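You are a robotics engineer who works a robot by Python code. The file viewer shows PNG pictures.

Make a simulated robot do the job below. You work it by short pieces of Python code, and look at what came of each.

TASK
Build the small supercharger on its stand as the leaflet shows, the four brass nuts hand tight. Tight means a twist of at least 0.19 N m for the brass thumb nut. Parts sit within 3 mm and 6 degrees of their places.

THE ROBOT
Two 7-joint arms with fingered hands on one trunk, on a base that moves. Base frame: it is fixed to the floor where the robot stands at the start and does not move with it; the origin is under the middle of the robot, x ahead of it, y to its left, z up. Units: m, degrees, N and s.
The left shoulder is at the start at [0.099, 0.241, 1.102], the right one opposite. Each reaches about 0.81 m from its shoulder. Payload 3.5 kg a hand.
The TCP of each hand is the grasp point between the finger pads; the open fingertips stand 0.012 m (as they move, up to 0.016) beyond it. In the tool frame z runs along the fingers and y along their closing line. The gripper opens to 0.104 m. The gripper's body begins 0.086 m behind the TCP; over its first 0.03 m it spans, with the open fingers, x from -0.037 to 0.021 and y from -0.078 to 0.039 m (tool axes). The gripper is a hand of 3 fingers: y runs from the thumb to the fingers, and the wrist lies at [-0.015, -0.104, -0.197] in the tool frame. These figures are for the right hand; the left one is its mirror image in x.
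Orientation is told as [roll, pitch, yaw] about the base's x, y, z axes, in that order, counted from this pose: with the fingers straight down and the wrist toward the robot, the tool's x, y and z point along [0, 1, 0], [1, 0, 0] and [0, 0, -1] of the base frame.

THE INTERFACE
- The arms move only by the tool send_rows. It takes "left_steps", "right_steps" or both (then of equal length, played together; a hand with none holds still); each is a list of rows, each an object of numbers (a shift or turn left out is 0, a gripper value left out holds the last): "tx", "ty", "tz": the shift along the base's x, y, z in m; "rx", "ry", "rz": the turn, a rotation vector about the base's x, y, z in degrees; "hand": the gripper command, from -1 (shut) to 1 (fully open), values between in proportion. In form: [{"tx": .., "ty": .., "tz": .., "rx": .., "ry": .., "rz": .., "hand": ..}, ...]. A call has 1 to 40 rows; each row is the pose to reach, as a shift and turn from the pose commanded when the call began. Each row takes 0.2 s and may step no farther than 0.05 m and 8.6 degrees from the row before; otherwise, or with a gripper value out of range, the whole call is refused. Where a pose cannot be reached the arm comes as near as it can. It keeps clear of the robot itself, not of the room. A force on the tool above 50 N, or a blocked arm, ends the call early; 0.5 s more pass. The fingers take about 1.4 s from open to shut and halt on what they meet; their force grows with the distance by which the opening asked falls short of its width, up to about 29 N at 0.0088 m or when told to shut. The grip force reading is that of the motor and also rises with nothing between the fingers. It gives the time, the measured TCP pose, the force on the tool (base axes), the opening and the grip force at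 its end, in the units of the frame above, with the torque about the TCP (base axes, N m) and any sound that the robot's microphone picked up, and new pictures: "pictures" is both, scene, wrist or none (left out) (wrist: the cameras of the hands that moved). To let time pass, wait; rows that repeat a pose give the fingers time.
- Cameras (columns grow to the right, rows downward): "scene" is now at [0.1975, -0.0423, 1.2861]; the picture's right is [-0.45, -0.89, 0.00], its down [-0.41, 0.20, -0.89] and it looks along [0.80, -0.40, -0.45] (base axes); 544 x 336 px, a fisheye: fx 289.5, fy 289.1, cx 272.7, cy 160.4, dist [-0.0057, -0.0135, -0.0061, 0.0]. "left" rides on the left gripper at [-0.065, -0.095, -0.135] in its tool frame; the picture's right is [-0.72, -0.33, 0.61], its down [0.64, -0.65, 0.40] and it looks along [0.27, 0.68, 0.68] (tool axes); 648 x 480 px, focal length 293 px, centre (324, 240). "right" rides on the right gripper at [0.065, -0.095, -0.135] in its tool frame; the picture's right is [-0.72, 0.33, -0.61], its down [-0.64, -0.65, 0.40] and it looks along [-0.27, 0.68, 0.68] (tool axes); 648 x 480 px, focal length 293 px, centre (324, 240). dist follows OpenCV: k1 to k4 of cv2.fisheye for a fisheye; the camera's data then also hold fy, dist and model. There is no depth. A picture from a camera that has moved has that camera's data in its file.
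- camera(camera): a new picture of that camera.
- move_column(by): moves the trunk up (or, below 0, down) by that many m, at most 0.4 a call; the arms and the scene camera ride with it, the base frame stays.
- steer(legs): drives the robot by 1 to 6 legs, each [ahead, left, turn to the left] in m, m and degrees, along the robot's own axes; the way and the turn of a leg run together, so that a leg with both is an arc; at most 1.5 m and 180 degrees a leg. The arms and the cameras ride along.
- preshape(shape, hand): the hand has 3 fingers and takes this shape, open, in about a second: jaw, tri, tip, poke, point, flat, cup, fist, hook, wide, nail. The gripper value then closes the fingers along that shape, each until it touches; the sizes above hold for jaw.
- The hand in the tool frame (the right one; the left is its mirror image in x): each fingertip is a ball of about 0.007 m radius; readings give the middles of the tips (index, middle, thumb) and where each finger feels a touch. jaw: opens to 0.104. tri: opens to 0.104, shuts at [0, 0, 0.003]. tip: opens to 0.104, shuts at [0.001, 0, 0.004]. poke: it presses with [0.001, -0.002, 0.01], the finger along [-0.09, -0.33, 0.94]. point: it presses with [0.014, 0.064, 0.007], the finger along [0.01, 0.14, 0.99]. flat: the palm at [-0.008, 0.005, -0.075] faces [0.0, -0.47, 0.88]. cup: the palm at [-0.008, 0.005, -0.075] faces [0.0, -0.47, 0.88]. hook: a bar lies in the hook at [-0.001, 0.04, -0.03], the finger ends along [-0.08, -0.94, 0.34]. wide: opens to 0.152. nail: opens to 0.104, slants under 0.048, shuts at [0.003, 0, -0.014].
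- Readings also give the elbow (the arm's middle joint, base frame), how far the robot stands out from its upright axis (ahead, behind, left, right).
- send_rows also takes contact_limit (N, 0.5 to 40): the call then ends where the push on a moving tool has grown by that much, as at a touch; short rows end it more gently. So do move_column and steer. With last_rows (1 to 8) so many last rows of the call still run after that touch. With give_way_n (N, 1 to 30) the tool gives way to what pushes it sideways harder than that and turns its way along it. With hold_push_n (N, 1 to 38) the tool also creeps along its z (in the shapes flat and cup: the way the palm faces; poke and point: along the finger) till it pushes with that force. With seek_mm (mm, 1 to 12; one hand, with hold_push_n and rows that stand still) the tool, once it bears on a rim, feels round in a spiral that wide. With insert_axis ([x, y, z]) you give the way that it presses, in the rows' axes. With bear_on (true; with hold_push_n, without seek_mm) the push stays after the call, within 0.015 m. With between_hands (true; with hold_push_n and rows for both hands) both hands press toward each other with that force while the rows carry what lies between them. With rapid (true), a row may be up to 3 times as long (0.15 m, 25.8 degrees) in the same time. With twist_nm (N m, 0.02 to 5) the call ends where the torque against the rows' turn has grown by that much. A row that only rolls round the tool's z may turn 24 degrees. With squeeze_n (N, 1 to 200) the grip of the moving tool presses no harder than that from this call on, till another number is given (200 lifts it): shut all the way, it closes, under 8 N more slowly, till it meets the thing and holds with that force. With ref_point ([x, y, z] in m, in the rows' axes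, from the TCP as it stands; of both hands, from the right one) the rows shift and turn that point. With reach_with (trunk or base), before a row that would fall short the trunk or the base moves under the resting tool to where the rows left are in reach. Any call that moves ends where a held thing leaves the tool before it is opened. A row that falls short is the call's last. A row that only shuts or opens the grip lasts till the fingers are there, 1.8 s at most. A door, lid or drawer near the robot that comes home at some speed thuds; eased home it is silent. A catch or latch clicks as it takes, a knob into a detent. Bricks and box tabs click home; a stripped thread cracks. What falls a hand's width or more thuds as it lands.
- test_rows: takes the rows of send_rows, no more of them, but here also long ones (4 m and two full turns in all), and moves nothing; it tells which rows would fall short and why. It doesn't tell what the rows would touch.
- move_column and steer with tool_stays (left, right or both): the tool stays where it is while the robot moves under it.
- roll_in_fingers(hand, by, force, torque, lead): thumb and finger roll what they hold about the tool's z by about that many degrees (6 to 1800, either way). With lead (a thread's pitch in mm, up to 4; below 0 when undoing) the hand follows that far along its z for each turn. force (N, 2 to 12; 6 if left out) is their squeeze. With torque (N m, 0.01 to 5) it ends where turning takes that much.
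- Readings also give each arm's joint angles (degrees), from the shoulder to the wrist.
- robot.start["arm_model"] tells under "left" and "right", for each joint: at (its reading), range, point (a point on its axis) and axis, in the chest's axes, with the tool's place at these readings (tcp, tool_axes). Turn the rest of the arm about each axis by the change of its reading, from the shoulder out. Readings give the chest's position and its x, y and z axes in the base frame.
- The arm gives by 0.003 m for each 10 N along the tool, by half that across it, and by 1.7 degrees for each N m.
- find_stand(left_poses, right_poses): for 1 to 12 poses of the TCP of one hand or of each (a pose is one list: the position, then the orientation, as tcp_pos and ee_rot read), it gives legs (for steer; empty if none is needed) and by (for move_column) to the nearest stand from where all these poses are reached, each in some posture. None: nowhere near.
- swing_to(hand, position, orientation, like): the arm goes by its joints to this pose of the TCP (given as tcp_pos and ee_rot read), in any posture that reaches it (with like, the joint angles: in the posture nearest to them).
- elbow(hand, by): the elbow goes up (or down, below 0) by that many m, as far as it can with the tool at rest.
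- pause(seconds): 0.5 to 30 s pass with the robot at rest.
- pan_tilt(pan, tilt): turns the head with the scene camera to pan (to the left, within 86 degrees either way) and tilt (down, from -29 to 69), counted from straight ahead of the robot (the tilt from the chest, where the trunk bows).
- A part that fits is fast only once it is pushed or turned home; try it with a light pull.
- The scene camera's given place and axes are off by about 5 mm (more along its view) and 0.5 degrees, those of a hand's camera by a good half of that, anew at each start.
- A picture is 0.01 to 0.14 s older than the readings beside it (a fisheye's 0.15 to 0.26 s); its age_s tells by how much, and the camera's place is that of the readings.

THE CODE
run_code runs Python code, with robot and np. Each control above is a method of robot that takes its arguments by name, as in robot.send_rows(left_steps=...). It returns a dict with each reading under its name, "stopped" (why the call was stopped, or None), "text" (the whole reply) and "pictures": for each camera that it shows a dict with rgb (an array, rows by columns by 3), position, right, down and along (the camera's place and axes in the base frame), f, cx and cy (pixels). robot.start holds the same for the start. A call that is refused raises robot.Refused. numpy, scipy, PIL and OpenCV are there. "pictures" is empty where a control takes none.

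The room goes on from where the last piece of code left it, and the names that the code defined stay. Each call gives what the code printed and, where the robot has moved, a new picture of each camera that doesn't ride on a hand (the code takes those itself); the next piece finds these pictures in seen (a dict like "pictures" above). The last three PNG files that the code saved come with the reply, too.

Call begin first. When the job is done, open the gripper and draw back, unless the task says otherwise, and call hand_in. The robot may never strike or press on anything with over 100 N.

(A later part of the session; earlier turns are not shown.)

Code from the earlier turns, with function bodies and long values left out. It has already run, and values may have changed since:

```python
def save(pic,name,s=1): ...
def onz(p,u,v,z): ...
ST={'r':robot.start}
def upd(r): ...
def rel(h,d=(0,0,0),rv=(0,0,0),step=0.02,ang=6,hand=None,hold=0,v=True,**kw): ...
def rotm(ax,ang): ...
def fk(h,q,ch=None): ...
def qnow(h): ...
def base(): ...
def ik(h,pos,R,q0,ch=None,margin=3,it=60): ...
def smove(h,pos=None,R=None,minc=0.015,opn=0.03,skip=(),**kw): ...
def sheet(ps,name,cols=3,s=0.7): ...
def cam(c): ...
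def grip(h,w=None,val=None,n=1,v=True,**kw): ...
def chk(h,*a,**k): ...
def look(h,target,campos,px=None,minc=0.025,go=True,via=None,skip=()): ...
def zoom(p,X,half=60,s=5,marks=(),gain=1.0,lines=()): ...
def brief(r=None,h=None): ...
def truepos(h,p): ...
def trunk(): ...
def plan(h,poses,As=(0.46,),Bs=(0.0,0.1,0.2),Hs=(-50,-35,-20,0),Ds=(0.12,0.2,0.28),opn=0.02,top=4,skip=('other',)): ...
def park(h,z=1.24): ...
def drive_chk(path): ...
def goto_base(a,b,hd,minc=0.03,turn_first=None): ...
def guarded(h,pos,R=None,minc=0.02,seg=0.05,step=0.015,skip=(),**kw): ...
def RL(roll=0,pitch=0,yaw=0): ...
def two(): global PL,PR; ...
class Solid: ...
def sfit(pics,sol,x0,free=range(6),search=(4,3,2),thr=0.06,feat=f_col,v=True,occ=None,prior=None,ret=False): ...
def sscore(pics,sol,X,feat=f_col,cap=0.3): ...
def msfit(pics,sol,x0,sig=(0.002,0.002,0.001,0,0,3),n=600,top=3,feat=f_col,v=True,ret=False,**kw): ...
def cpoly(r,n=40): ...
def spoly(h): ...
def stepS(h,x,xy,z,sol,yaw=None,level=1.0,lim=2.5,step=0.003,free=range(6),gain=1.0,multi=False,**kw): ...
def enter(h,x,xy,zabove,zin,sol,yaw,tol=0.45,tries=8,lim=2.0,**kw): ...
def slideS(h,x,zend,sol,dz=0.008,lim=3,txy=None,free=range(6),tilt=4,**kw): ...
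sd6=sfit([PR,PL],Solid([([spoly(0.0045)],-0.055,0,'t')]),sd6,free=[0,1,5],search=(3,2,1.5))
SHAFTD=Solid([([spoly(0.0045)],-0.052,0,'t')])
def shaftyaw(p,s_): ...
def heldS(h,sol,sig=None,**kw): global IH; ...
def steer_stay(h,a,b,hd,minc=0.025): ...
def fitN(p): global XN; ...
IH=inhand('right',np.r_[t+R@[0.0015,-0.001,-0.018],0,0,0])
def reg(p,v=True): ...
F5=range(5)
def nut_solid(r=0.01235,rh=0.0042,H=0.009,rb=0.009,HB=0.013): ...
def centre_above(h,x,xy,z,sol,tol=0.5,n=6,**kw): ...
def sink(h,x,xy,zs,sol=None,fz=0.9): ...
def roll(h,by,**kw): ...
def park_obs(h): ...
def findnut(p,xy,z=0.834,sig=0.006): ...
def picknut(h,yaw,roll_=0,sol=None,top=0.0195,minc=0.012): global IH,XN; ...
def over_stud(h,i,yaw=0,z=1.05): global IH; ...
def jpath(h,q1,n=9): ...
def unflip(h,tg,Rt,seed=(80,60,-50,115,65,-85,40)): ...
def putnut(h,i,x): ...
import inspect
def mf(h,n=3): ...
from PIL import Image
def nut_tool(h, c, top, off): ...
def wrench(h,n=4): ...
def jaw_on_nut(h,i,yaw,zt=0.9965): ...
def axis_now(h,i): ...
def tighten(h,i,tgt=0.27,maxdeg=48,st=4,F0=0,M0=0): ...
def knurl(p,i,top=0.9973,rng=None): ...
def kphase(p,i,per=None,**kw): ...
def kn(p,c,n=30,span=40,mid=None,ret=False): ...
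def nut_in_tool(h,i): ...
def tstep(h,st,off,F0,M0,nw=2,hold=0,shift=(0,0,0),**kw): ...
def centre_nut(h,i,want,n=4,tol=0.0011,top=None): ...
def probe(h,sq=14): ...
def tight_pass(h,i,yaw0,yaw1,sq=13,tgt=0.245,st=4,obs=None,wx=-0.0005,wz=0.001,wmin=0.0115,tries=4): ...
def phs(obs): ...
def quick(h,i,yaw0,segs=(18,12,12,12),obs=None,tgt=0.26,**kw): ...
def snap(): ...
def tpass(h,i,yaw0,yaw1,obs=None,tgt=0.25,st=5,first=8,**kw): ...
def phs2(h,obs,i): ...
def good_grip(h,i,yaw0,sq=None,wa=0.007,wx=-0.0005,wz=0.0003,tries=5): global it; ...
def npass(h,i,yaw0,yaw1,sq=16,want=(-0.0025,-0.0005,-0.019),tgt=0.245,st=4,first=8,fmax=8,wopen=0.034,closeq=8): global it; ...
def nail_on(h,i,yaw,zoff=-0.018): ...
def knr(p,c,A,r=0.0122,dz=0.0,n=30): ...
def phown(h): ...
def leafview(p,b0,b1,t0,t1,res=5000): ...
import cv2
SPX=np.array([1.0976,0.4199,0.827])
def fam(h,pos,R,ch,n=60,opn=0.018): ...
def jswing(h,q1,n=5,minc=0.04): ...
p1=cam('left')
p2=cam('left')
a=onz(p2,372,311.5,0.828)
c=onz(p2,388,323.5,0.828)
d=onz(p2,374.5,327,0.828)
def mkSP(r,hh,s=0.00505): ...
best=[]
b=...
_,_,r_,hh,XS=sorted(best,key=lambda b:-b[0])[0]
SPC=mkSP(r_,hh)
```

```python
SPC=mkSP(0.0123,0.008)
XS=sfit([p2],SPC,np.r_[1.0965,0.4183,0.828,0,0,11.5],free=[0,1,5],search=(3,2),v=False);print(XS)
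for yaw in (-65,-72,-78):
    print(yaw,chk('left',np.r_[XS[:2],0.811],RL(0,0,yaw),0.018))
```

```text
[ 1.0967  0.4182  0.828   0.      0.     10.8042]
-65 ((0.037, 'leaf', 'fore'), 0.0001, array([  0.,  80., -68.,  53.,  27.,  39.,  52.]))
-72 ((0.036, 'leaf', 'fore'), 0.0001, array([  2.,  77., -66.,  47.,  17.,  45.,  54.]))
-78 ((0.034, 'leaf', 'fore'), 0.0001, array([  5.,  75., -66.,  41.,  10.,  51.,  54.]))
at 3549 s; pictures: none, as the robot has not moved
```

```python
guarded('left',np.r_[XS[:2],0.88],RL(0,0,-76),minc=0.028)
XN=XS.copy()
x=picknut('left',-76,sol=SPC,top=0.015,minc=0.025);print(x)
```

```text
l [1.0972 0.4188 0.8792] [  0.1   0.1 -75.6] F [ 0.1 -0.3 -0.7] M [-0.03 -0.03 -0.01] w 0.0351 gf 0.0 q [ -4  91 -65  62  23  45  51] 
   clear [(0.07, 'leaf', 'cam'), (0.121, 'table', 'palm')]
l [1.0989 0.4176 0.8517] [  0.1  -0.1 -76.1] F [ 0.3 -0.1  0.2] M [-0.03  0.01 -0.04] w 0.0351 gf 0.1 q [ -2  85 -64  55  17  46  53] 
   clear [(0.067, 'leaf', 'cam'), (0.093, 'table', 'palm')]
  d [  1.3  -0.2 -21.7]
  d [-3.2  1.4  1.9]
  d [  1.6  -0.2 -12.9]
  d [-0.2  0.  -0.5]
l [1.0992 0.4185 0.8135] [  0.1  -0.2 -76.1] F [ 0.2 -0.9  3. ] M [-0.04  0.03  0.01] w 0.0355 gf 0.0 q [  3  75 -64  42  10  50  56] 
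   [[-0.0047, 0.0219, -0.0069], None, None]
l [1.0999 0.4179 0.8126] [  0.1  -0.1 -76.1] F [ 0.3 -0.2  1.2] M [-0.04 -0.    0.04] w 0.0189 gf 6.6 q [  3  75 -64  42  10  50  56] 
   [[-0.0013, 0.0115, -0.0105], None, [-0.0014, -0.0129, -0.0143]]
l [1.0985 0.4186 0.8323] [  0.1   0.  -76.1] F [-0.3  0.2  0.3] M [-0.02  0.    0.  ] w 0.0165 gf 5.6 q [  0  80 -63  50  13  47  54] 
   [[-0.0021, 0.0111, -0.0126], None, [-0.0023, -0.0124, -0.0129]]
held [-0.0029  0.0023 -0.0143] [ 4.  -1.3 10.8] 0.33 [87] 0.0165 5.6 [[-0.0021, 0.0111, -0.0126], None, [-0.0023, -0.0124, -0.0129]]
[ 1.0976  0.4159  0.846   4.0453 -1.2805 10.8042]
at 3560 s; pictures: scene, b.png
```

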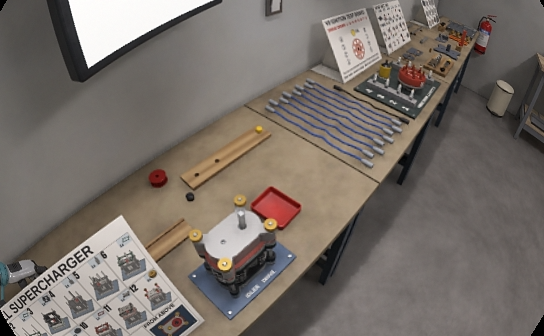

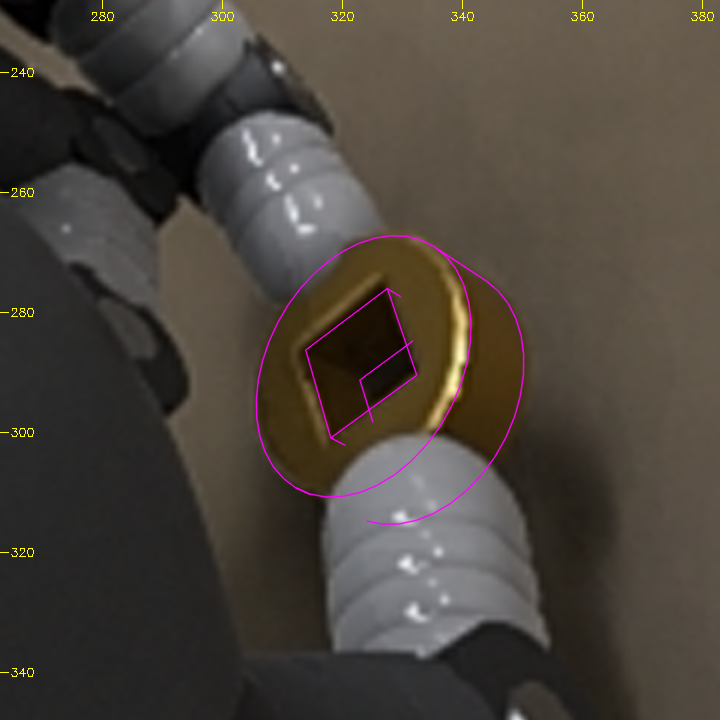

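```python
def heldQ(h,sol): return heldS(h,sol,sig=(0.001,0.001,0.001,2,2,3))
p,x=heldQ('left',SPC)
upd(robot.pause(seconds=6));p,x=heldQ('left',SPC)
r=rel('left',(0,0,0.02),step=0.005,hold=1,v=False);upd(robot.pause(seconds=4));p,x=heldQ('left',SPC)
save(zoom(p,x[:3],45,9,lines=SPC(x,p),gain=1.8),'a.png')
```

```text
held [-0.0028  0.0027 -0.014 ] [ 4.1 -1.5 13.1] 0.34 [85] 0.0165 5.6 [[-0.0021, 0.0111, -0.0126], None, [-0.0023, -0.0124, -0.0129]]
held [-0.0028  0.0019 -0.0141] [ 3.7 -1.8 12.2] 0.34 [88] 0.017 5.9 [[-0.0018, 0.0098, -0.0111], None, [-0.0022, -0.0121, -0.0135]]
held [-0.0027  0.0023 -0.0133] [ 2.3 -1.4 10.4] 0.33 [89] 0.017 6.1 [[-0.0019, 0.01, -0.0113], None, [-0.0023, -0.0121, -0.0148]]
at 3571 s; pictures: scene, a.png
```

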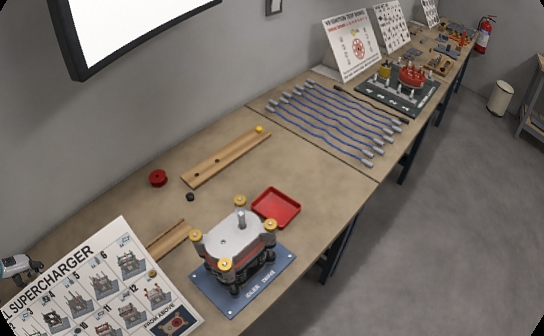

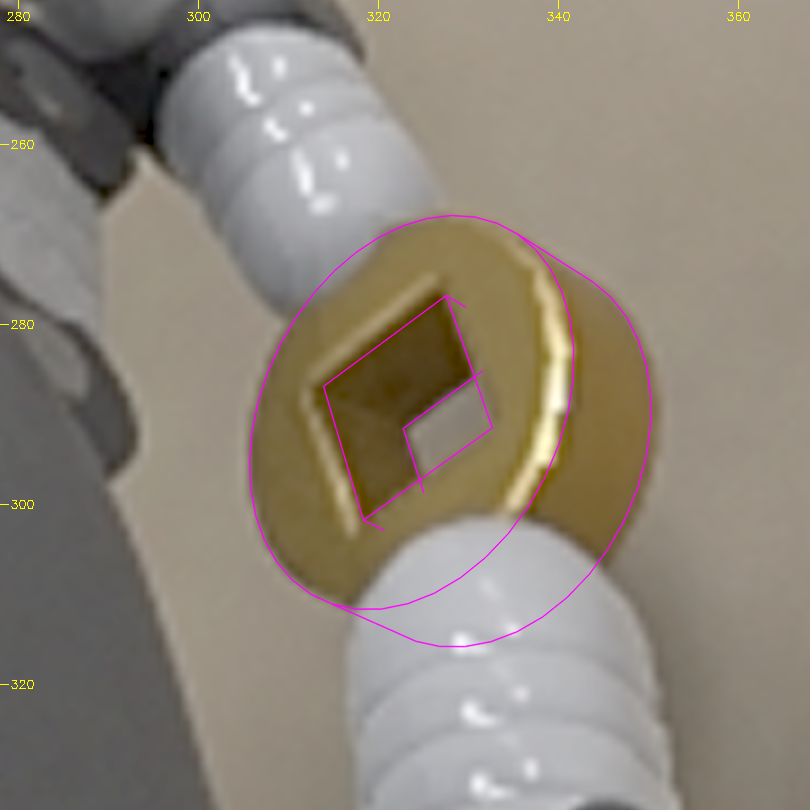

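```python
SPC=mkSP(0.012,0.0095)
guarded('left',np.r_[SPX[:2],1.0],RL(0,0,-60),minc=0.028,seg=0.04,step=0.01)
guarded('left',np.r_[1.08,0.42,1.11],RL(0,0,-50),minc=0.028,seg=0.04,step=0.012)
p,x=heldQ('left',SPC)
q0=qnow('left')
for tg,yaw in (((1.04,0.40,1.19),-45),((1.06,0.45,1.17),-30),((1.05,0.42,1.2),-30)):
    q1,e=ik('left',tg,RL(0,0,yaw),[100,115,-65,112,88,-80,20]);print(q1.round(),e,jpath('left',q1,n=17))
    print([(fk('left',q0+s*(q1-q0))[0].round(2).tolist(),round(np.degrees(np.arccos(-fk('left',q0+s*(q1-q0))[1][2,2])))) for s in np.linspace(0,1,7)])
```

```text
l [1.097  0.4195 1.0008] [  0.   -0.1 -59.9] F [ 0.   0.  -0.1] M [-0.01 -0.    0.  ] w 0.017 gf 6.0 q [ -1 117 -75  88  48  40  49] 
   clear [(0.075, 'leaf', 'cam'), (0.125, 'wall', 'palm')]
l [1.0822 0.42   1.1106] [  0.1   0.2 -50.1] F [ 0.6 -0.5 -0.7] M [-0.01  0.04  0.  ] w 0.017 gf 5.6 q [  0 137 -79 102  53  41  57] 
   clear [(0.139, 'wall', 'palm'), (0.143, 'leaf', 'cam')]
held [-0.0023  0.0024 -0.0132] [ 0.  -1.6 35.8] 0.29 [89] 0.017 5.6 [[-0.0023, 0.0097, -0.0108], None, [-0.0018, -0.0118, -0.0145]]
[104. 134. -78. 114.  99. -75. -12.] 0.00015165093978265342 (0.074, 'wall', 'fing')
[([1.08, 0.42, 1.11], 1), ([1.14, 0.43, 1.14], 15), ([1.16, 0.45, 1.16], 22), ([1.16, 0.46, 1.17], 21), ([1.13, 0.45, 1.17], 14), ([1.09, 0.43, 1.18], 6), ([1.04, 0.4, 1.19], 0)]
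[104. 137. -81. 111.  92. -71.  -5.] 0.00015845375312337572 (0.072, 'wall', 'fing')
[([1.08, 0.42, 1.11], 1), ([1.14, 0.44, 1.14], 15), ([1.16, 0.46, 1.17], 23), ([1.16, 0.49, 1.18], 23), ([1.14, 0.49, 1.18], 17), ([1.1, 0.48, 1.17], 9), ([1.06, 0.45, 1.17], 0)]
[103. 135. -75. 116.  91. -75.   3.] 2.7357715559066707e-05 (0.074, 'wall', 'fing')
[([1.08, 0.42, 1.11], 1), ([1.14, 0.43, 1.14], 14), ([1.16, 0.44, 1.16], 21), ([1.16, 0.46, 1.18], 20), ([1.14, 0.45, 1.19], 15), ([1.1, 0.44, 1.19], 7), ([1.05, 0.42, 1.2], 0)]
at 3580 s; pictures: scene
```

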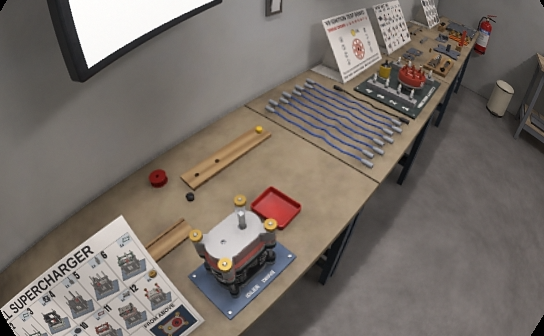

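```python
q1,e=ik('left',(1.03,0.39,1.19),RL(0,0,-40),[100,115,-65,112,88,-80,20]);print(q1.round(),e)
jswing('left',q1,n=6,minc=0.05)
p,x=heldQ('left',SPC);print(trunk(),base())
```

```text
[104. 135. -77. 120.  96. -74.  -3.] 2.013423978280693e-05
[ 17. 137. -79. 105.  60.  22.  47.] [ 18. 137. -79. 105.  60.  21.  47.] [1.1315 0.4255 1.1357] (0.107, 'wall', 'fing') None
[ 34. 137. -78. 108.  67.   3.  37.] [ 33. 137. -78. 108.  66.   4.  38.] [1.1541 0.4385 1.1577] (0.083, 'wall', 'fing') None
[ 52. 136. -78. 111.  74. -16.  27.] [ 50. 137. -78. 111.  75. -15.  27.] [1.1478 0.4452 1.1706] (0.082, 'wall', 'fing') None
[ 69. 136. -78. 114.  81. -35.  17.] [ 70. 136. -78. 114.  81. -37.  17.] [1.1219 0.4356 1.1725] (0.092, 'wall', 'fing') None
[ 86. 136. -78. 117.  88. -55.   7.] [ 89. 135. -78. 117.  88. -57.   6.] [1.0808 0.4152 1.1793] (0.12, 'wall', 'palm') None
[104. 135. -77. 120.  96. -74.  -3.] [ 99. 136. -76. 120.  98. -71.  -4.] [1.03   0.3916 1.1902] (0.14, 'leaf', 'thumb') None
held [-0.0022  0.003  -0.013 ] [-0.5 -1.8 46.7] 0.31 [88] 0.017 5.7 [[-0.0022, 0.0102, -0.0121], None, [-0.0022, -0.0121, -0.0136]]
0.21099999999999997 [  0.4487   0.1899 -52.3   ]
at 3587 s; pictures: scene
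```

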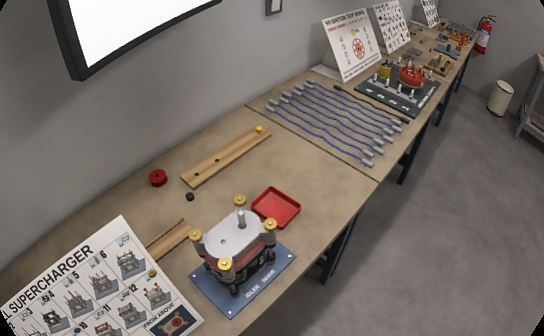

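```python
steer_stay('left',0.449,0.19,-35)
guarded('left',(0.99,0.32,1.18),RL(0,0,-25),minc=0.03)
print(drive_chk([(0.30,0.06,-35),(0.26,-0.14,-35)]))
goto_base(0.30,0.06,-35);goto_base(0.26,-0.15,-35)
p,x=heldQ('left',SPC)
steer_stay('left',0.26,-0.15,0)
upd(robot.move_column(by=float(0.12-trunk()),tool_stays='left'));brief();print(trunk(),base())
```

```text
((0.14, 'leaf', 'thumb', 'left'), np.float64(0.0002), array([ 95., 106., -77., 116.,  92., -67.,   6.]))
None [  0.4511   0.1908 -35.8   ] [ 98.  105.9 -79.3 115.8  91.6 -67.6   6. ]
l [0.9878 0.3188 1.1825] [ -0.2  -0.2 -24.9] F [0.5 0.7 0.1] M [ 0.   -0.01  0.  ] w 0.017 gf 6.3 q [ 95 100 -76 134  74 -75  47] 
   clear [(0.103, 'leaf', 'thumb'), (0.214, 'chest', 'cam')]
(0.076, 'leaf', 'fing', 'left')
base [  0.3045   0.0593 -36.    ] (0.076, 'leaf', 'fing', 'left')
base [  0.2622  -0.1409 -35.7   ] (0.091, 'leaf', 'fing', 'left')
held [-0.0028  0.0024 -0.0137] [ 2.  -2.  64.6] 0.28 [90] 0.017 6.0 [[-0.002, 0.0103, -0.0127], None, [-0.0018, -0.0127, -0.0143]]
((0.145, 'leaf', 'fing', 'left'), np.float64(0.0001), array([ 94.,  41., -79., 101.,  71., -71.,  37.]))
None [ 0.2617 -0.1426 -0.3   ] [ 93.   39.6 -78.1 101.2  69.5 -71.8  38.3]
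l [ 0.7981 -0.021   1.1825] [  0.1  -0.3 -25.3] F [-0.7 -0.6 -1.4] M [-0.01 -0.    0.  ] w 0.017 gf 6.3 q [105  38 -72 100  78 -82  37] 
r [ 0.6247 -0.5304  1.227 ] [-0.1  0.  10. ] F [-0.1 -1.3 -0.3] M [ 0.01 -0.02 -0.05] w 0.035 gf 0.0 q [  63   83   -8  121   96 -100   26] 
0.12 [ 0.2617 -0.1426 -0.3   ]
at 3604 s; pictures: scene
```

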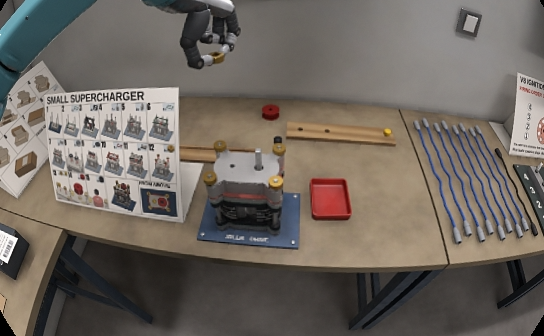

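```python
print(sd6)
upd(robot.elbow(hand='left',by=-0.04));print(qnow('left'))
SH=np.array([0.7807,-0.0817,1.0273])
R=RL(0,0,0);guarded('left',np.r_[SH[:2],1.075]-R@IH[0],R,minc=0.01,step=0.012)
grip('right',val=-0.9,v=False)
for cp in [(0.72,-0.27,1.10),(0.76,-0.27,1.09),(0.70,-0.25,1.12)]:
    o=look('right',(0.78,-0.07,1.0),cp,go=False)
```

```text
[ 0.7805 -0.0816  1.0273  0.      0.      0.    ]
[ 96.   34.8 -59.1  99.8  71.5 -90.5  34.9]
l [ 0.7797 -0.0782  1.0587] [ 0.   0.  -0.1] F [-0.3  0.2  0.1] M [0.01 0.01 0.03] w 0.017 gf 6.0 q [ 86  25 -71 109  48 -98  73] 
   clear [(0.02, 'shaft', 'fing'), (0.057, 'studs', 'thumb')]
[ 0.788  -0.1843  0.9572] [42.1275 -1.1107 28.4691] (0.056, 'studs', 'fing') [ 48.  24. -38.  87.  76. -63.  16.]
[ 0.7676 -0.1687  0.9416] [59.2511 16.6981 30.278 ] (0.046, 'studs', 'fing') [ 50.  19. -37.  73.  87. -72.  22.]
[ 0.7919 -0.1891  0.9779] [29.3481 -4.6992 28.3712] (0.059, 'studs', 'fing') [ 51.  27. -41.  96.  63. -65.  23.]
at 3610 s; pictures: scene
```

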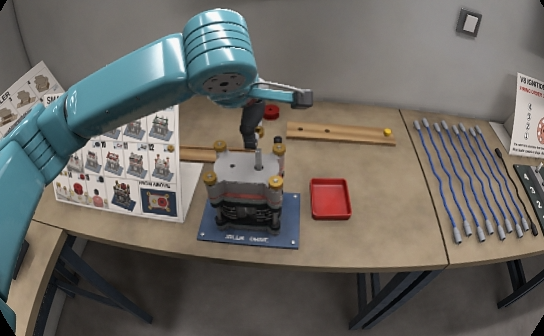

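```python
ROB=RL(-46,-14.5,90)
guarded('right',(0.80,-0.33,1.14),RL(-20,-7,50),minc=0.03)
guarded('right',(0.885,-0.185,1.085),ROB,minc=0.03)
PR,PL=two();p,x=heldQ('left',SPC)
x=msfit([PR,PL],SPC,x,sig=(0.002,0.002,0.002,1,1,2),n=1500)
sd=sfit([PR,PL],SHAFTD,np.r_[sd6[:5],-0.9],free=[0,1,2,5],search=(3,2,1.5));print(shaftyaw(PL,sd))
sheet([zoom(p,SH+[0,0,0.02],75,5,lines=SPC(x,p)+SHAFTD(sd,p),gain=1.3) for p in (PR,PL)],'a.png',2,1)
```

```text
r [ 0.7999 -0.3283  1.1419] [-20.3  -6.9  52.8] F [ 0.4  0.5 -0.3] M [-0.02  0.02  0.01] w 0.005 gf 0.0 q [ 72  41 -38 112  63 -85  -5] 
   clear [(0.146, 'other', 'palm'), (0.186, 'chest', 'cam')]
r [ 0.885  -0.1885  1.0847] [-46.6 -10.  100.5] F [-0.1  0.6  0.7] M [ 0.03  0.02 -0.04] w 0.005 gf 0.1 q [ 66  25 -45  88  77 -55 -71] 
   clear [(0.072, 'other', 'palm'), (0.107, 'studs', 'fing')]
held [-0.0027  0.0023 -0.0142] [ 0.7 -1.3 87.7] 0.26 [88] 0.017 6.2 [[-0.0017, 0.0096, -0.0126], None, [-0.0022, -0.0133, -0.0138]]
msfit [ 0.7766 -0.0821  1.0749  0.6888  0.1364 83.1115] score 0.265 0.35 [84, 84]
sfit [ 0.7802 -0.0823  1.0271  0.      0.      1.778 ] [73, 75] 0.24
-4.174906066692581
at 3622 s; pictures: scene, a.png
```

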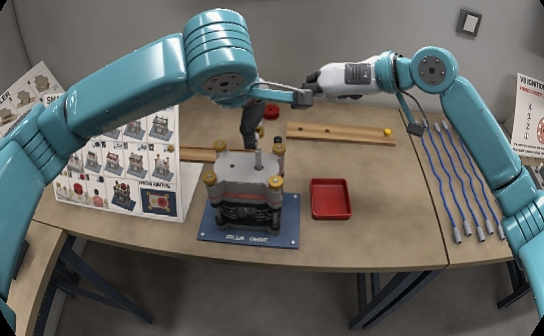

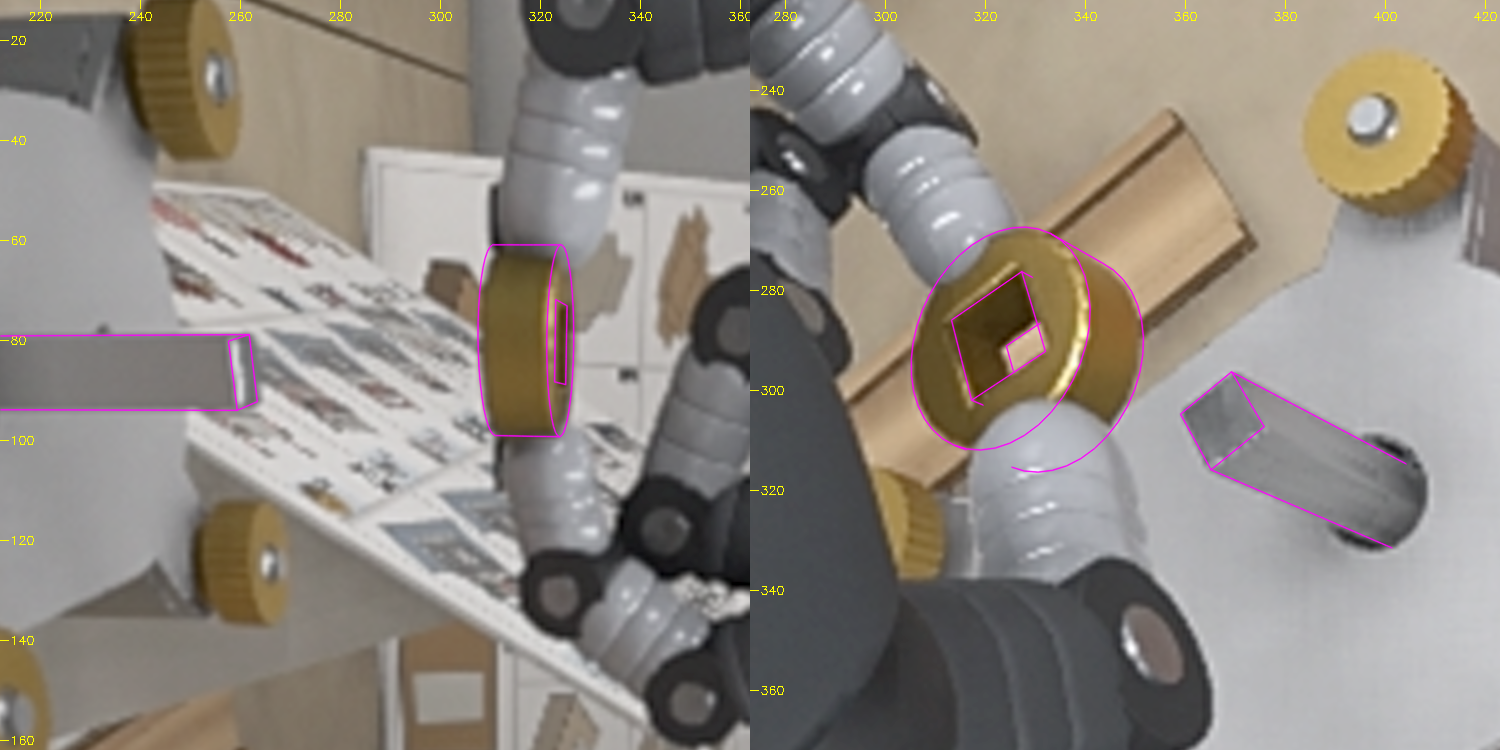

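```python
def rect(p,c,z,half=0.016,res=24000,sq=None,yaw=0,gain=1.3):
    n=int(2*half*res);A=c[0]+half-np.arange(n)/res;B=c[1]+half-np.arange(n)/res
    P=np.stack(np.broadcast_arrays(A[:,None],B[None,:],z),-1);d=P-p['position'];zz=d@p['along'];u=p['cx']+p['f']*(d@p['right'])/zz;v=p['cy']+p['f']*(d@p['down'])/zz
    im=np.clip(cv2.remap(p['rgb'],u.astype('f4'),v.astype('f4'),cv2.INTER_CUBIC)*gain,0,255).astype('u1')
    if sq:
        Pq=spoly(sq)@rotm([0,0,1],np.radians(yaw))[:2,:2].T;pts=np.c_[(half-Pq[:,1])*res,(half-Pq[:,0])*res].astype('i4');cv2.polylines(im,[pts],True,(255,0,255),1)
    return im
Image.fromarray(np.hstack([rect(PL,x,x[2],sq=0.0058,yaw=x[5]),rect(PL,sd,sd[2],sq=0.0052,yaw=-0.9)])).save('a.png')
```

```text
at 3622 s; pictures: a.png
```

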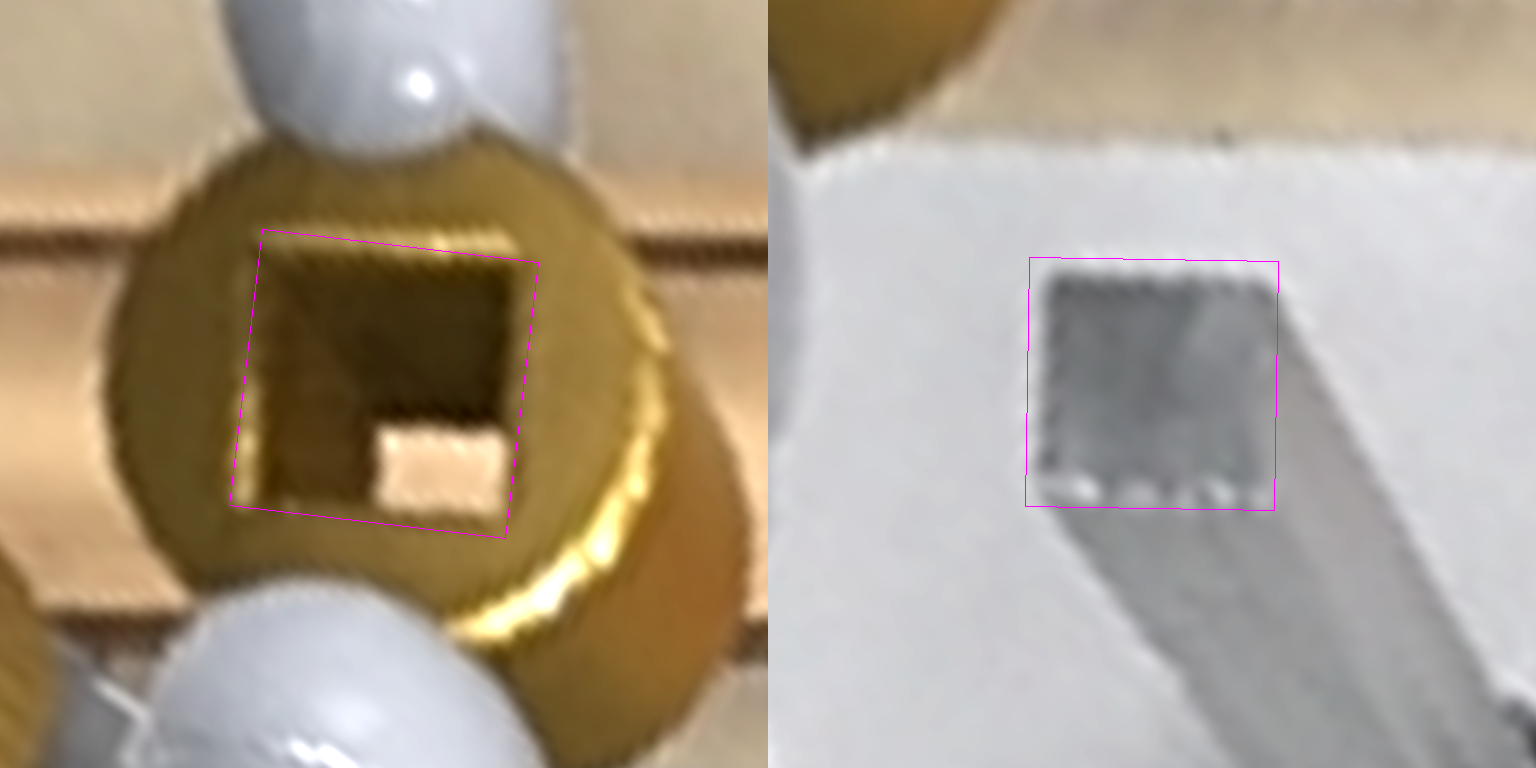

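```python
x[5]=88;SHX=np.array([0.7803,-0.0821])
x,ok=stepS('left',x,SHX,1.048,SPC,step=0.006,free=F5,level=0.5)
x=centre_above('left',x,SHX,1.0395,SPC,free=F5,tol=0.45)
sd2=sfit([PR,PL],SHAFTD,np.r_[SHX,1.0273,0,0,-1.5],free=[0,1],search=(3,2,1.5))
sheet([zoom(p,SH+[0,0,0.005],45,9,lines=SPC(x,p)+SHAFTD(sd2,p),gain=1.3) for p in (PR,PL)],'a.png',2,1)
```

```text
[-0.4 -1.1] 1.0487 [ 4.7  1.7 88. ] 0.36 [90, 89] F [-0.3  0.1 -0.6] 0.017 6.0
[ 1.  -0.8] 1.0396 [-3.3 -0.5 88. ] 0.39 [94, 84] F [-0.4 -0.3  0.1] 0.0169 6.2
[1.  0.5] 1.039 [-1.  -0.2 88. ] 0.38 [94, 86] F [ 0.3  0.7 -0.5] 0.0169 6.2
[-0.1  0. ] 1.0388 [-0.8  0.2 88. ] 0.38 [94, 86] F [ 0.2  0.5 -0.3] 0.0169 5.9
sfit [ 0.7805 -0.0822  1.0273  0.      0.     -1.5   ] [66, 67] 0.37
at 3626 s; pictures: scene, a.png
```

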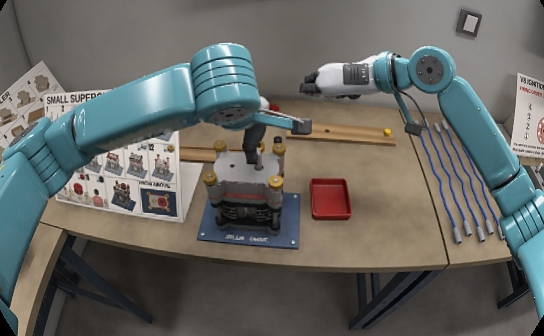

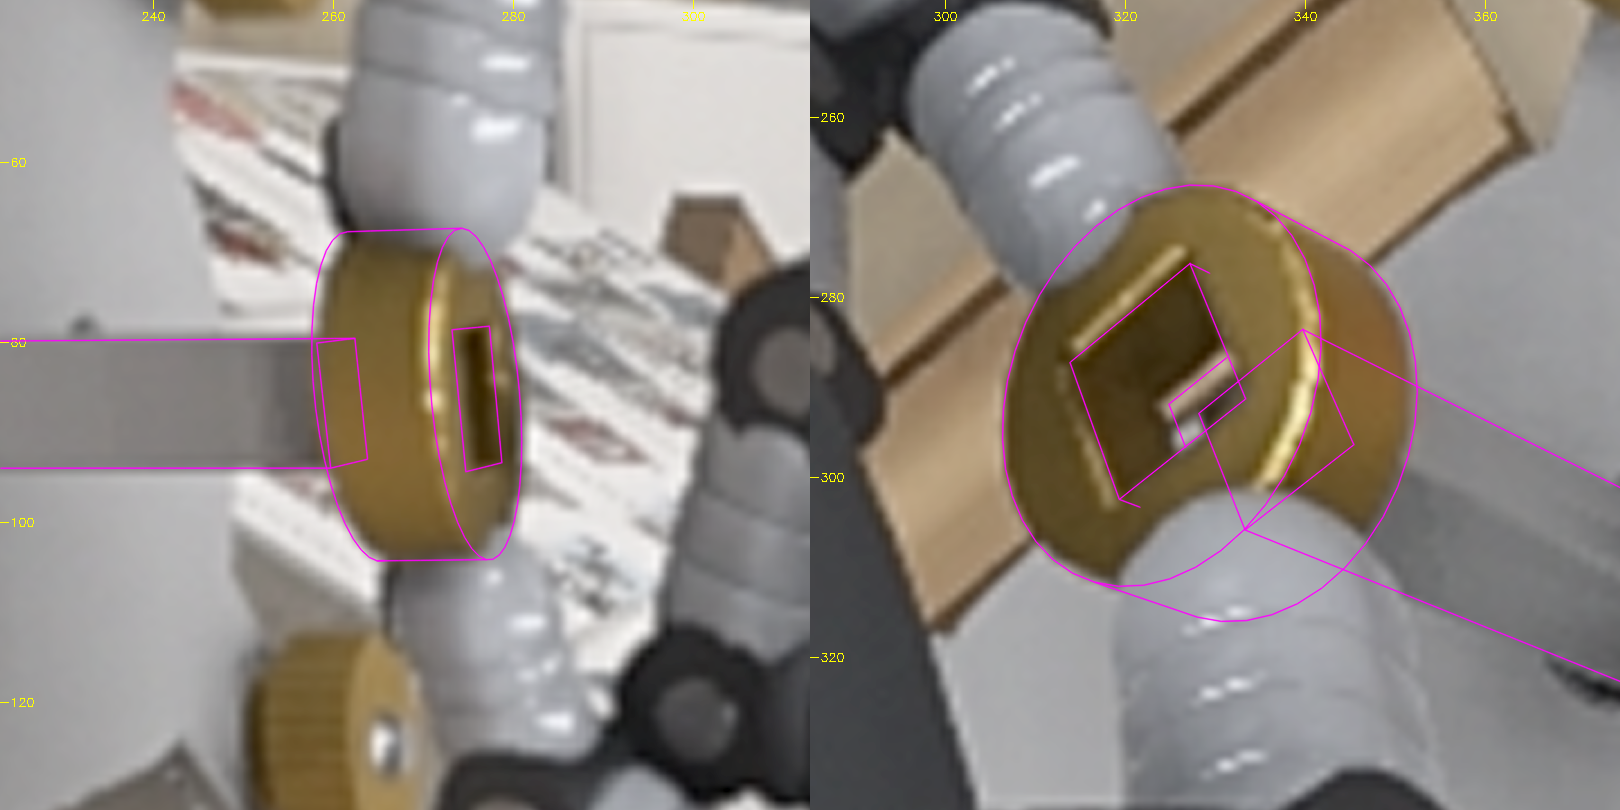

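```python
SHX=np.array([0.7804,-0.0822])
x,ok=enter('left',x,SHX,1.0388,1.0325,SPC,None,tol=0.5,tries=3,lim=2.0,free=F5);print(ok)
sheet([zoom(p,SH+[0,0,0.0],45,9,lines=SPC(x,p),gain=1.3) for p in (PR,PL)],'a.png',2,1)
```

```text
try 0
[-1.  -0.5] 1.0321 [-1.1 -2.9 88. ] 0.37 [94, 81] F [2.2 0.4 0.3] 0.016 6.0
True
at 3627 s; pictures: scene, a.png
```

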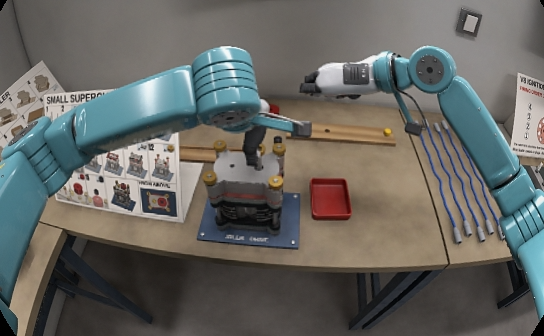

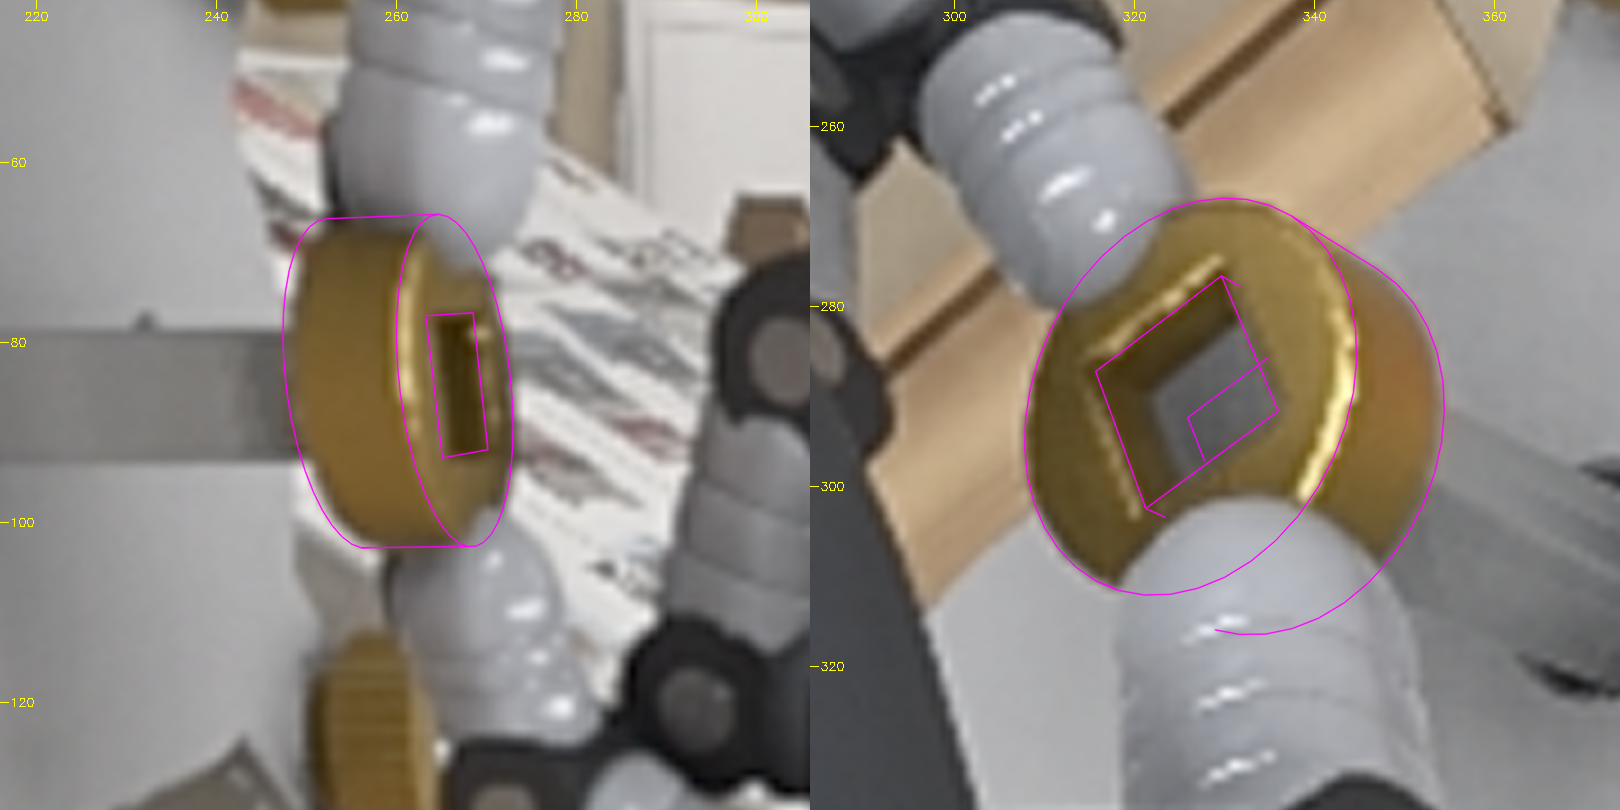

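```python
txy=truepos('left',PL)[:2]+[0.0006,0.0003]
x,ok=slideS('left',x,1.017,SPC,dz=0.005,lim=2.5,txy=txy,free=F5,tilt=6);print(ok,ST['r'].get('left_touch'))
sheet([zoom(p,SH+[0,0,-0.005],65,6,lines=SPC(x,p),gain=1.3) for p in (PR,PL)],'a.png',2,1)
```

```text
[ 0.7804 -0.0818  1.0265] [ 2.6 -1.4 88. ] 0.32 [92, 84] [0.2 0. ] F [0.8 0.1 0.4] 0.016 6.0
[ 0.7803 -0.0822  1.0222] [-1.9 -2.3 88. ] 0.36 [94, 83] [ 0.2 -0.6] F [ 0.9 -0.8  0.7] 0.016 6.0
[ 0.7808 -0.0817  1.0147] [ 2.5  1.1 88. ] 0.36 [89, 74] [ 0.2 -0.4] F [-0.2  0.4 -0.9] 0.0143 5.9
True [[-0.0009, 0.011, -0.0078], None, [0.0003, -0.012, -0.0061]]
at 3631 s; pictures: scene, a.png
```

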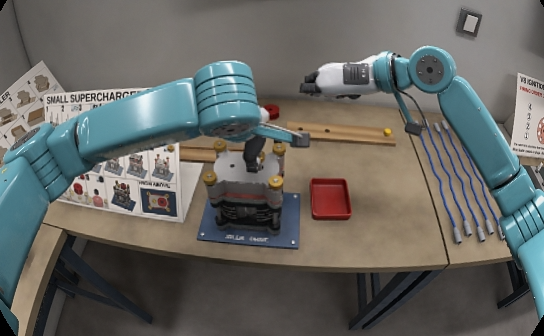

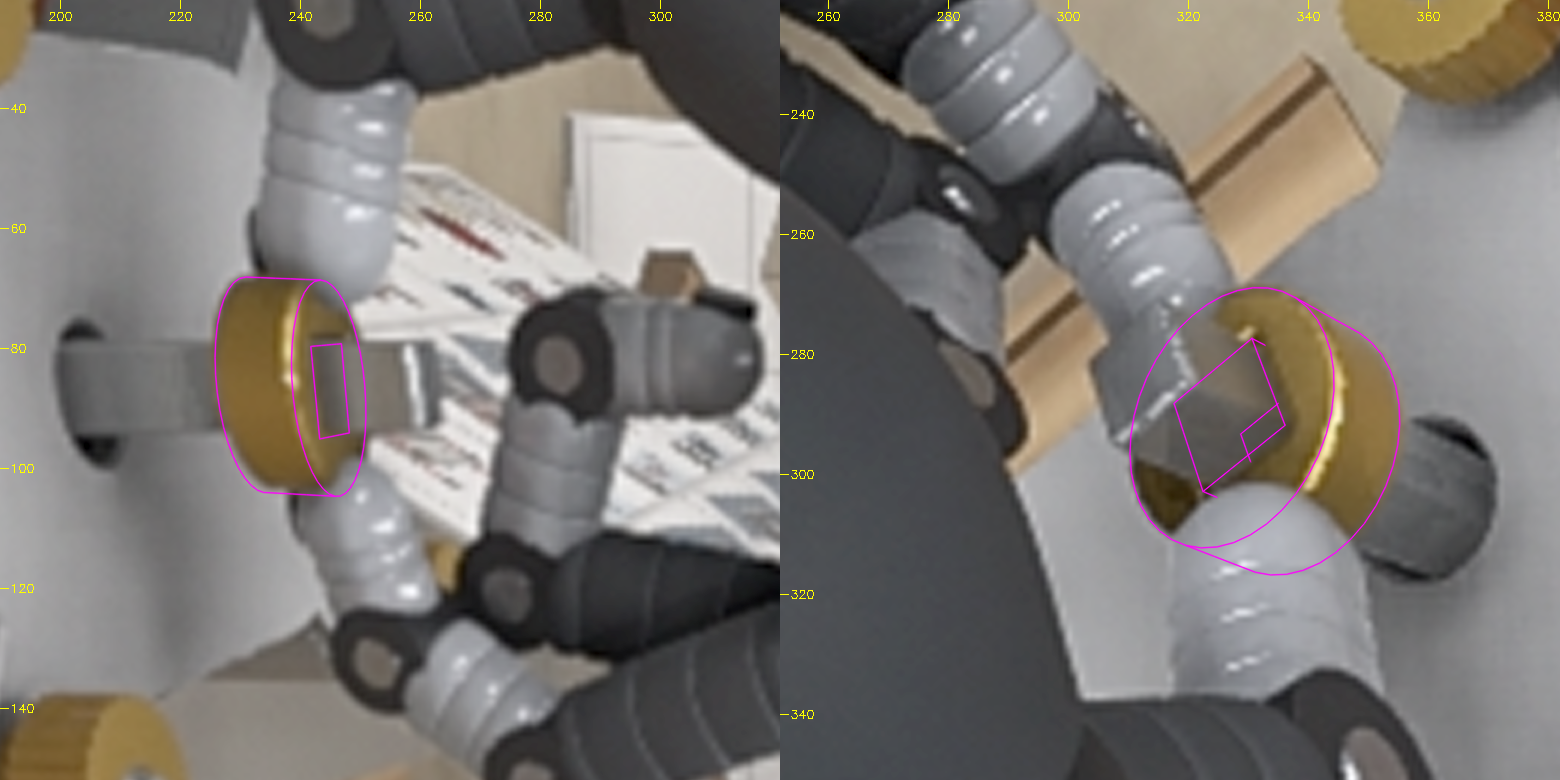

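```python
r=rel('left',(0,0,-0.007),step=0.002,hold=1,contact_limit=2.5)
grip('left',0.034)
r=rel('left',(0,0,0.06),step=0.008,contact_limit=3)
PR,PL=two();x=msfit([PR,PL],SPC,np.r_[SHX,0.992,0,0,88],sig=(0.001,0.001,0.003,1,1,0),free=F5)
sheet([zoom(p,np.r_[SHX,0.995],65,6,lines=SPC(x,p),gain=1.3) for p in (PR,PL)],'a.png',2,1)
```

```text
l [ 0.7821 -0.078   0.9968] [ 0.8 -0.5 -0.1] F [ 0.2  0.2 -0.4] M [-0.02 -0.05  0.01] w 0.0142 gf 6.1 q [ 80  26 -76 109  40 -93  75] 
   > left_touch: [[-0.0016, 0.0103, -0.0078], -, [-0.0012, -0.012, -0.0078]] | left joints allow a turn about the tool's z of: [160.0, -100.0] | stops so far: 1
w 0.0347 gf 0.1 tips [[-0.0025, 0.0255, -0.0132], [0.0084, -0.0045, -0.0497], [-0.001, -0.0252, -0.0152]] {}
l [ 0.7809 -0.0779  1.0534] [ 0.8 -0.5  0. ] F [0.7 1.3 0.1] M [0.04 0.   0.01] w 0.0349 gf 0.0 q [ 86  25 -72 109  47 -98  74] 
   > left joints allow a turn about the tool's z of: [150.0, -130.0] | stops so far: 1
msfit [ 0.7804 -0.082   0.9918 -2.2343 -0.6468 88.    ] score 0.248 0.33 [84, 81]
at 3636 s; pictures: scene, a.png
```

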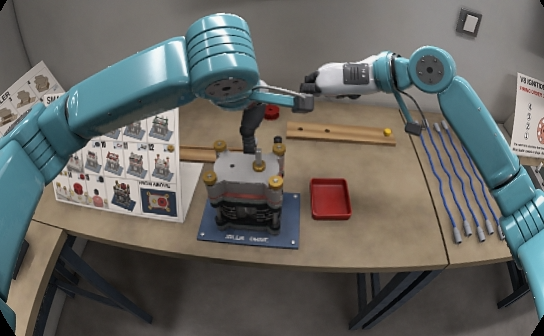

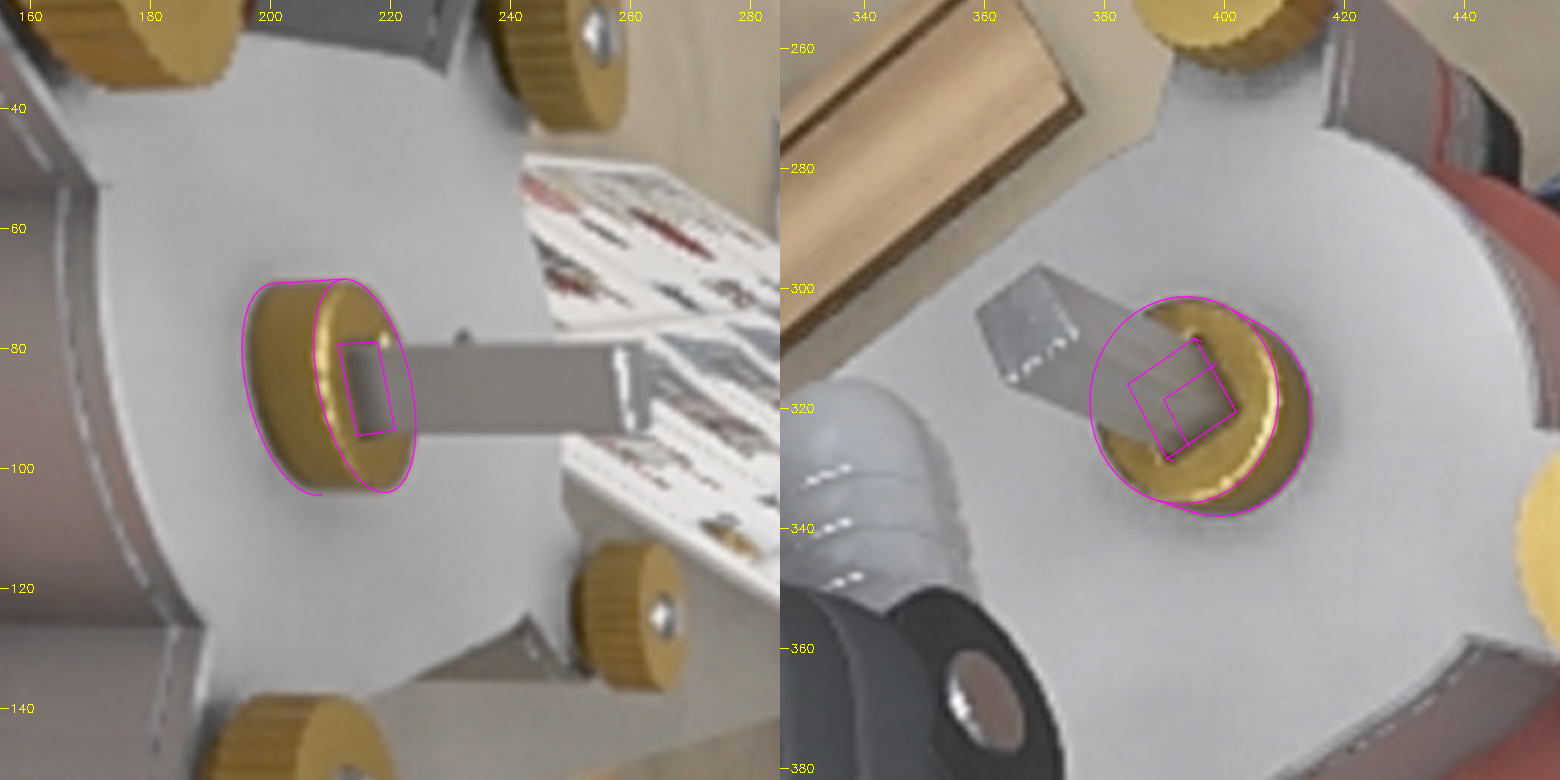

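```python
smove('left',(0.74,0.02,1.14),RL(0,0,-10),opn=0.018,minc=0.02,v=False);park('left')
guarded('right',(0.84,-0.33,1.12),RL(0,0,30),minc=0.03)
PLG=np.array([1.083,-0.44,0.845])
for yaw in (-20,0,20):
    R=RL(0,0,yaw);print(yaw)
    o=plan('right',[(np.r_[PLG[:2],0.84],R),(np.r_[PLG[:2],0.95],R)],As=(0.40,0.44),Bs=(-0.16,),Hs=(0,15),Ds=(0.08,0.12),top=2)
```

```text
r [ 0.8397 -0.3305  1.1211] [-0.1  0.  30.2] F [ 0.5  0.1 -0.4] M [-0.01 -0.   -0.04] w 0.005 gf 0.1 q [ 77  32 -40  92  61 -92  11] 
   clear [(0.214, 'monitor', 'palm'), (0.228, 'studs', 'fing')]
-20
(70.0, (0.4, -0.16, 0, 0.08), (0.082, 'table', 'palm'), 40) [[74, 30, -72, 62, 38, -62, 58], [83, 34, -68, 70, 44, -75, 55]]
(70.0, (0.4, -0.16, 0, 0.12), (0.082, 'table', 'palm'), 46) [[70, 24, -72, 49, 37, -54, 56], [78, 30, -70, 63, 42, -69, 54]]
0
(70.0, (0.4, -0.16, 0, 0.08), (0.082, 'table', 'palm'), 51) [[73, 34, -71, 61, 51, -51, 32], [83, 37, -68, 69, 55, -64, 32]]
(70.0, (0.4, -0.16, 0, 0.12), (0.082, 'table', 'palm'), 46) [[70, 28, -71, 48, 53, -44, 27], [78, 34, -70, 62, 55, -58, 30]]
20
(70.0, (0.4, -0.16, 0, 0.08), (0.082, 'table', 'palm'), 51) [[73, 33, -68, 53, 71, -47, -4], [83, 38, -67, 62, 72, -59, 1]]
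(70.0, (0.4, -0.16, 0, 0.12), (0.082, 'table', 'palm'), 35) [[70, 26, -67, 37, 77, -42, -16], [79, 34, -68, 54, 74, -54, -3]]
at 3646 s; pictures: scene
```

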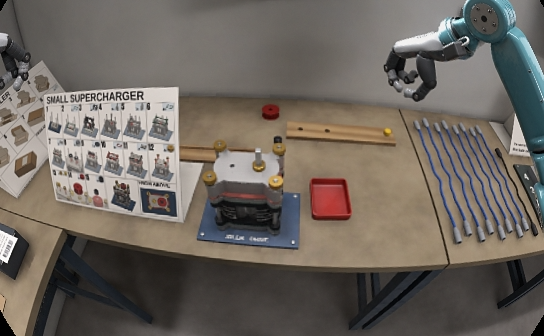

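```python
guarded('right',(0.86,-0.40,1.0),RL(0,0,0),minc=0.03)
print(drive_chk([(0.40,-0.14,0)]));goto_base(0.40,-0.14,0)
upd(robot.move_column(by=float(0.09-trunk()),tool_stays='right'))
grip('right',0.036,v=False)
guarded('right',(1.06,-0.48,0.90),RL(0,0,0),minc=0.03);p1=cam('right')
guarded('right',(1.10,-0.445,0.89),RL(0,0,-25),minc=0.03);p2=cam('right')
sheet([zoom(p,PLG,50,8,gain=1.3) for p in (p1,p2)],'a.png',2,1)
Image.fromarray(np.hstack([p1['rgb'],p2['rgb']])).save('b.png')
```

```text
r [ 0.86   -0.3996  0.9992] [ 0.1 -0.3 -0.3] F [ 0.1 -0.4 -0.5] M [ 0.01  0.03 -0.04] w 0.005 gf 0.2 q [ 61  38 -42  95  40 -83  36] 
   clear [(0.232, 'studs', 'cam'), (0.242, 'table', 'palm')]
(0.174, 'leaf', 'fing', 'left')
base [ 0.4059 -0.1406 -0.5   ] (0.174, 'leaf', 'fing', 'left')
r [ 1.0595 -0.4778  0.9013] [ 0.1 -0.1  0.2] F [ 0.6 -0.5  0.1] M [ 0.04  0.02 -0.01] w 0.0347 gf 0.1 q [ 61  37 -41  72  44 -66  18] 
   clear [(0.143, 'table', 'palm'), (0.157, 'wall', 'fing')]
r [ 1.101  -0.4448  0.8915] [  0.1   0.  -25. ] F [-0.1 -0.3 -0.2] M [-0.02  0.02 -0.02] w 0.0347 gf 0.0 q [ 68  22 -44  56  22 -72  46] 
   clear [(0.119, 'wall', 'fing'), (0.132, 'table', 'palm')]
at 3659 s; pictures: scene, a.png, b.png
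```

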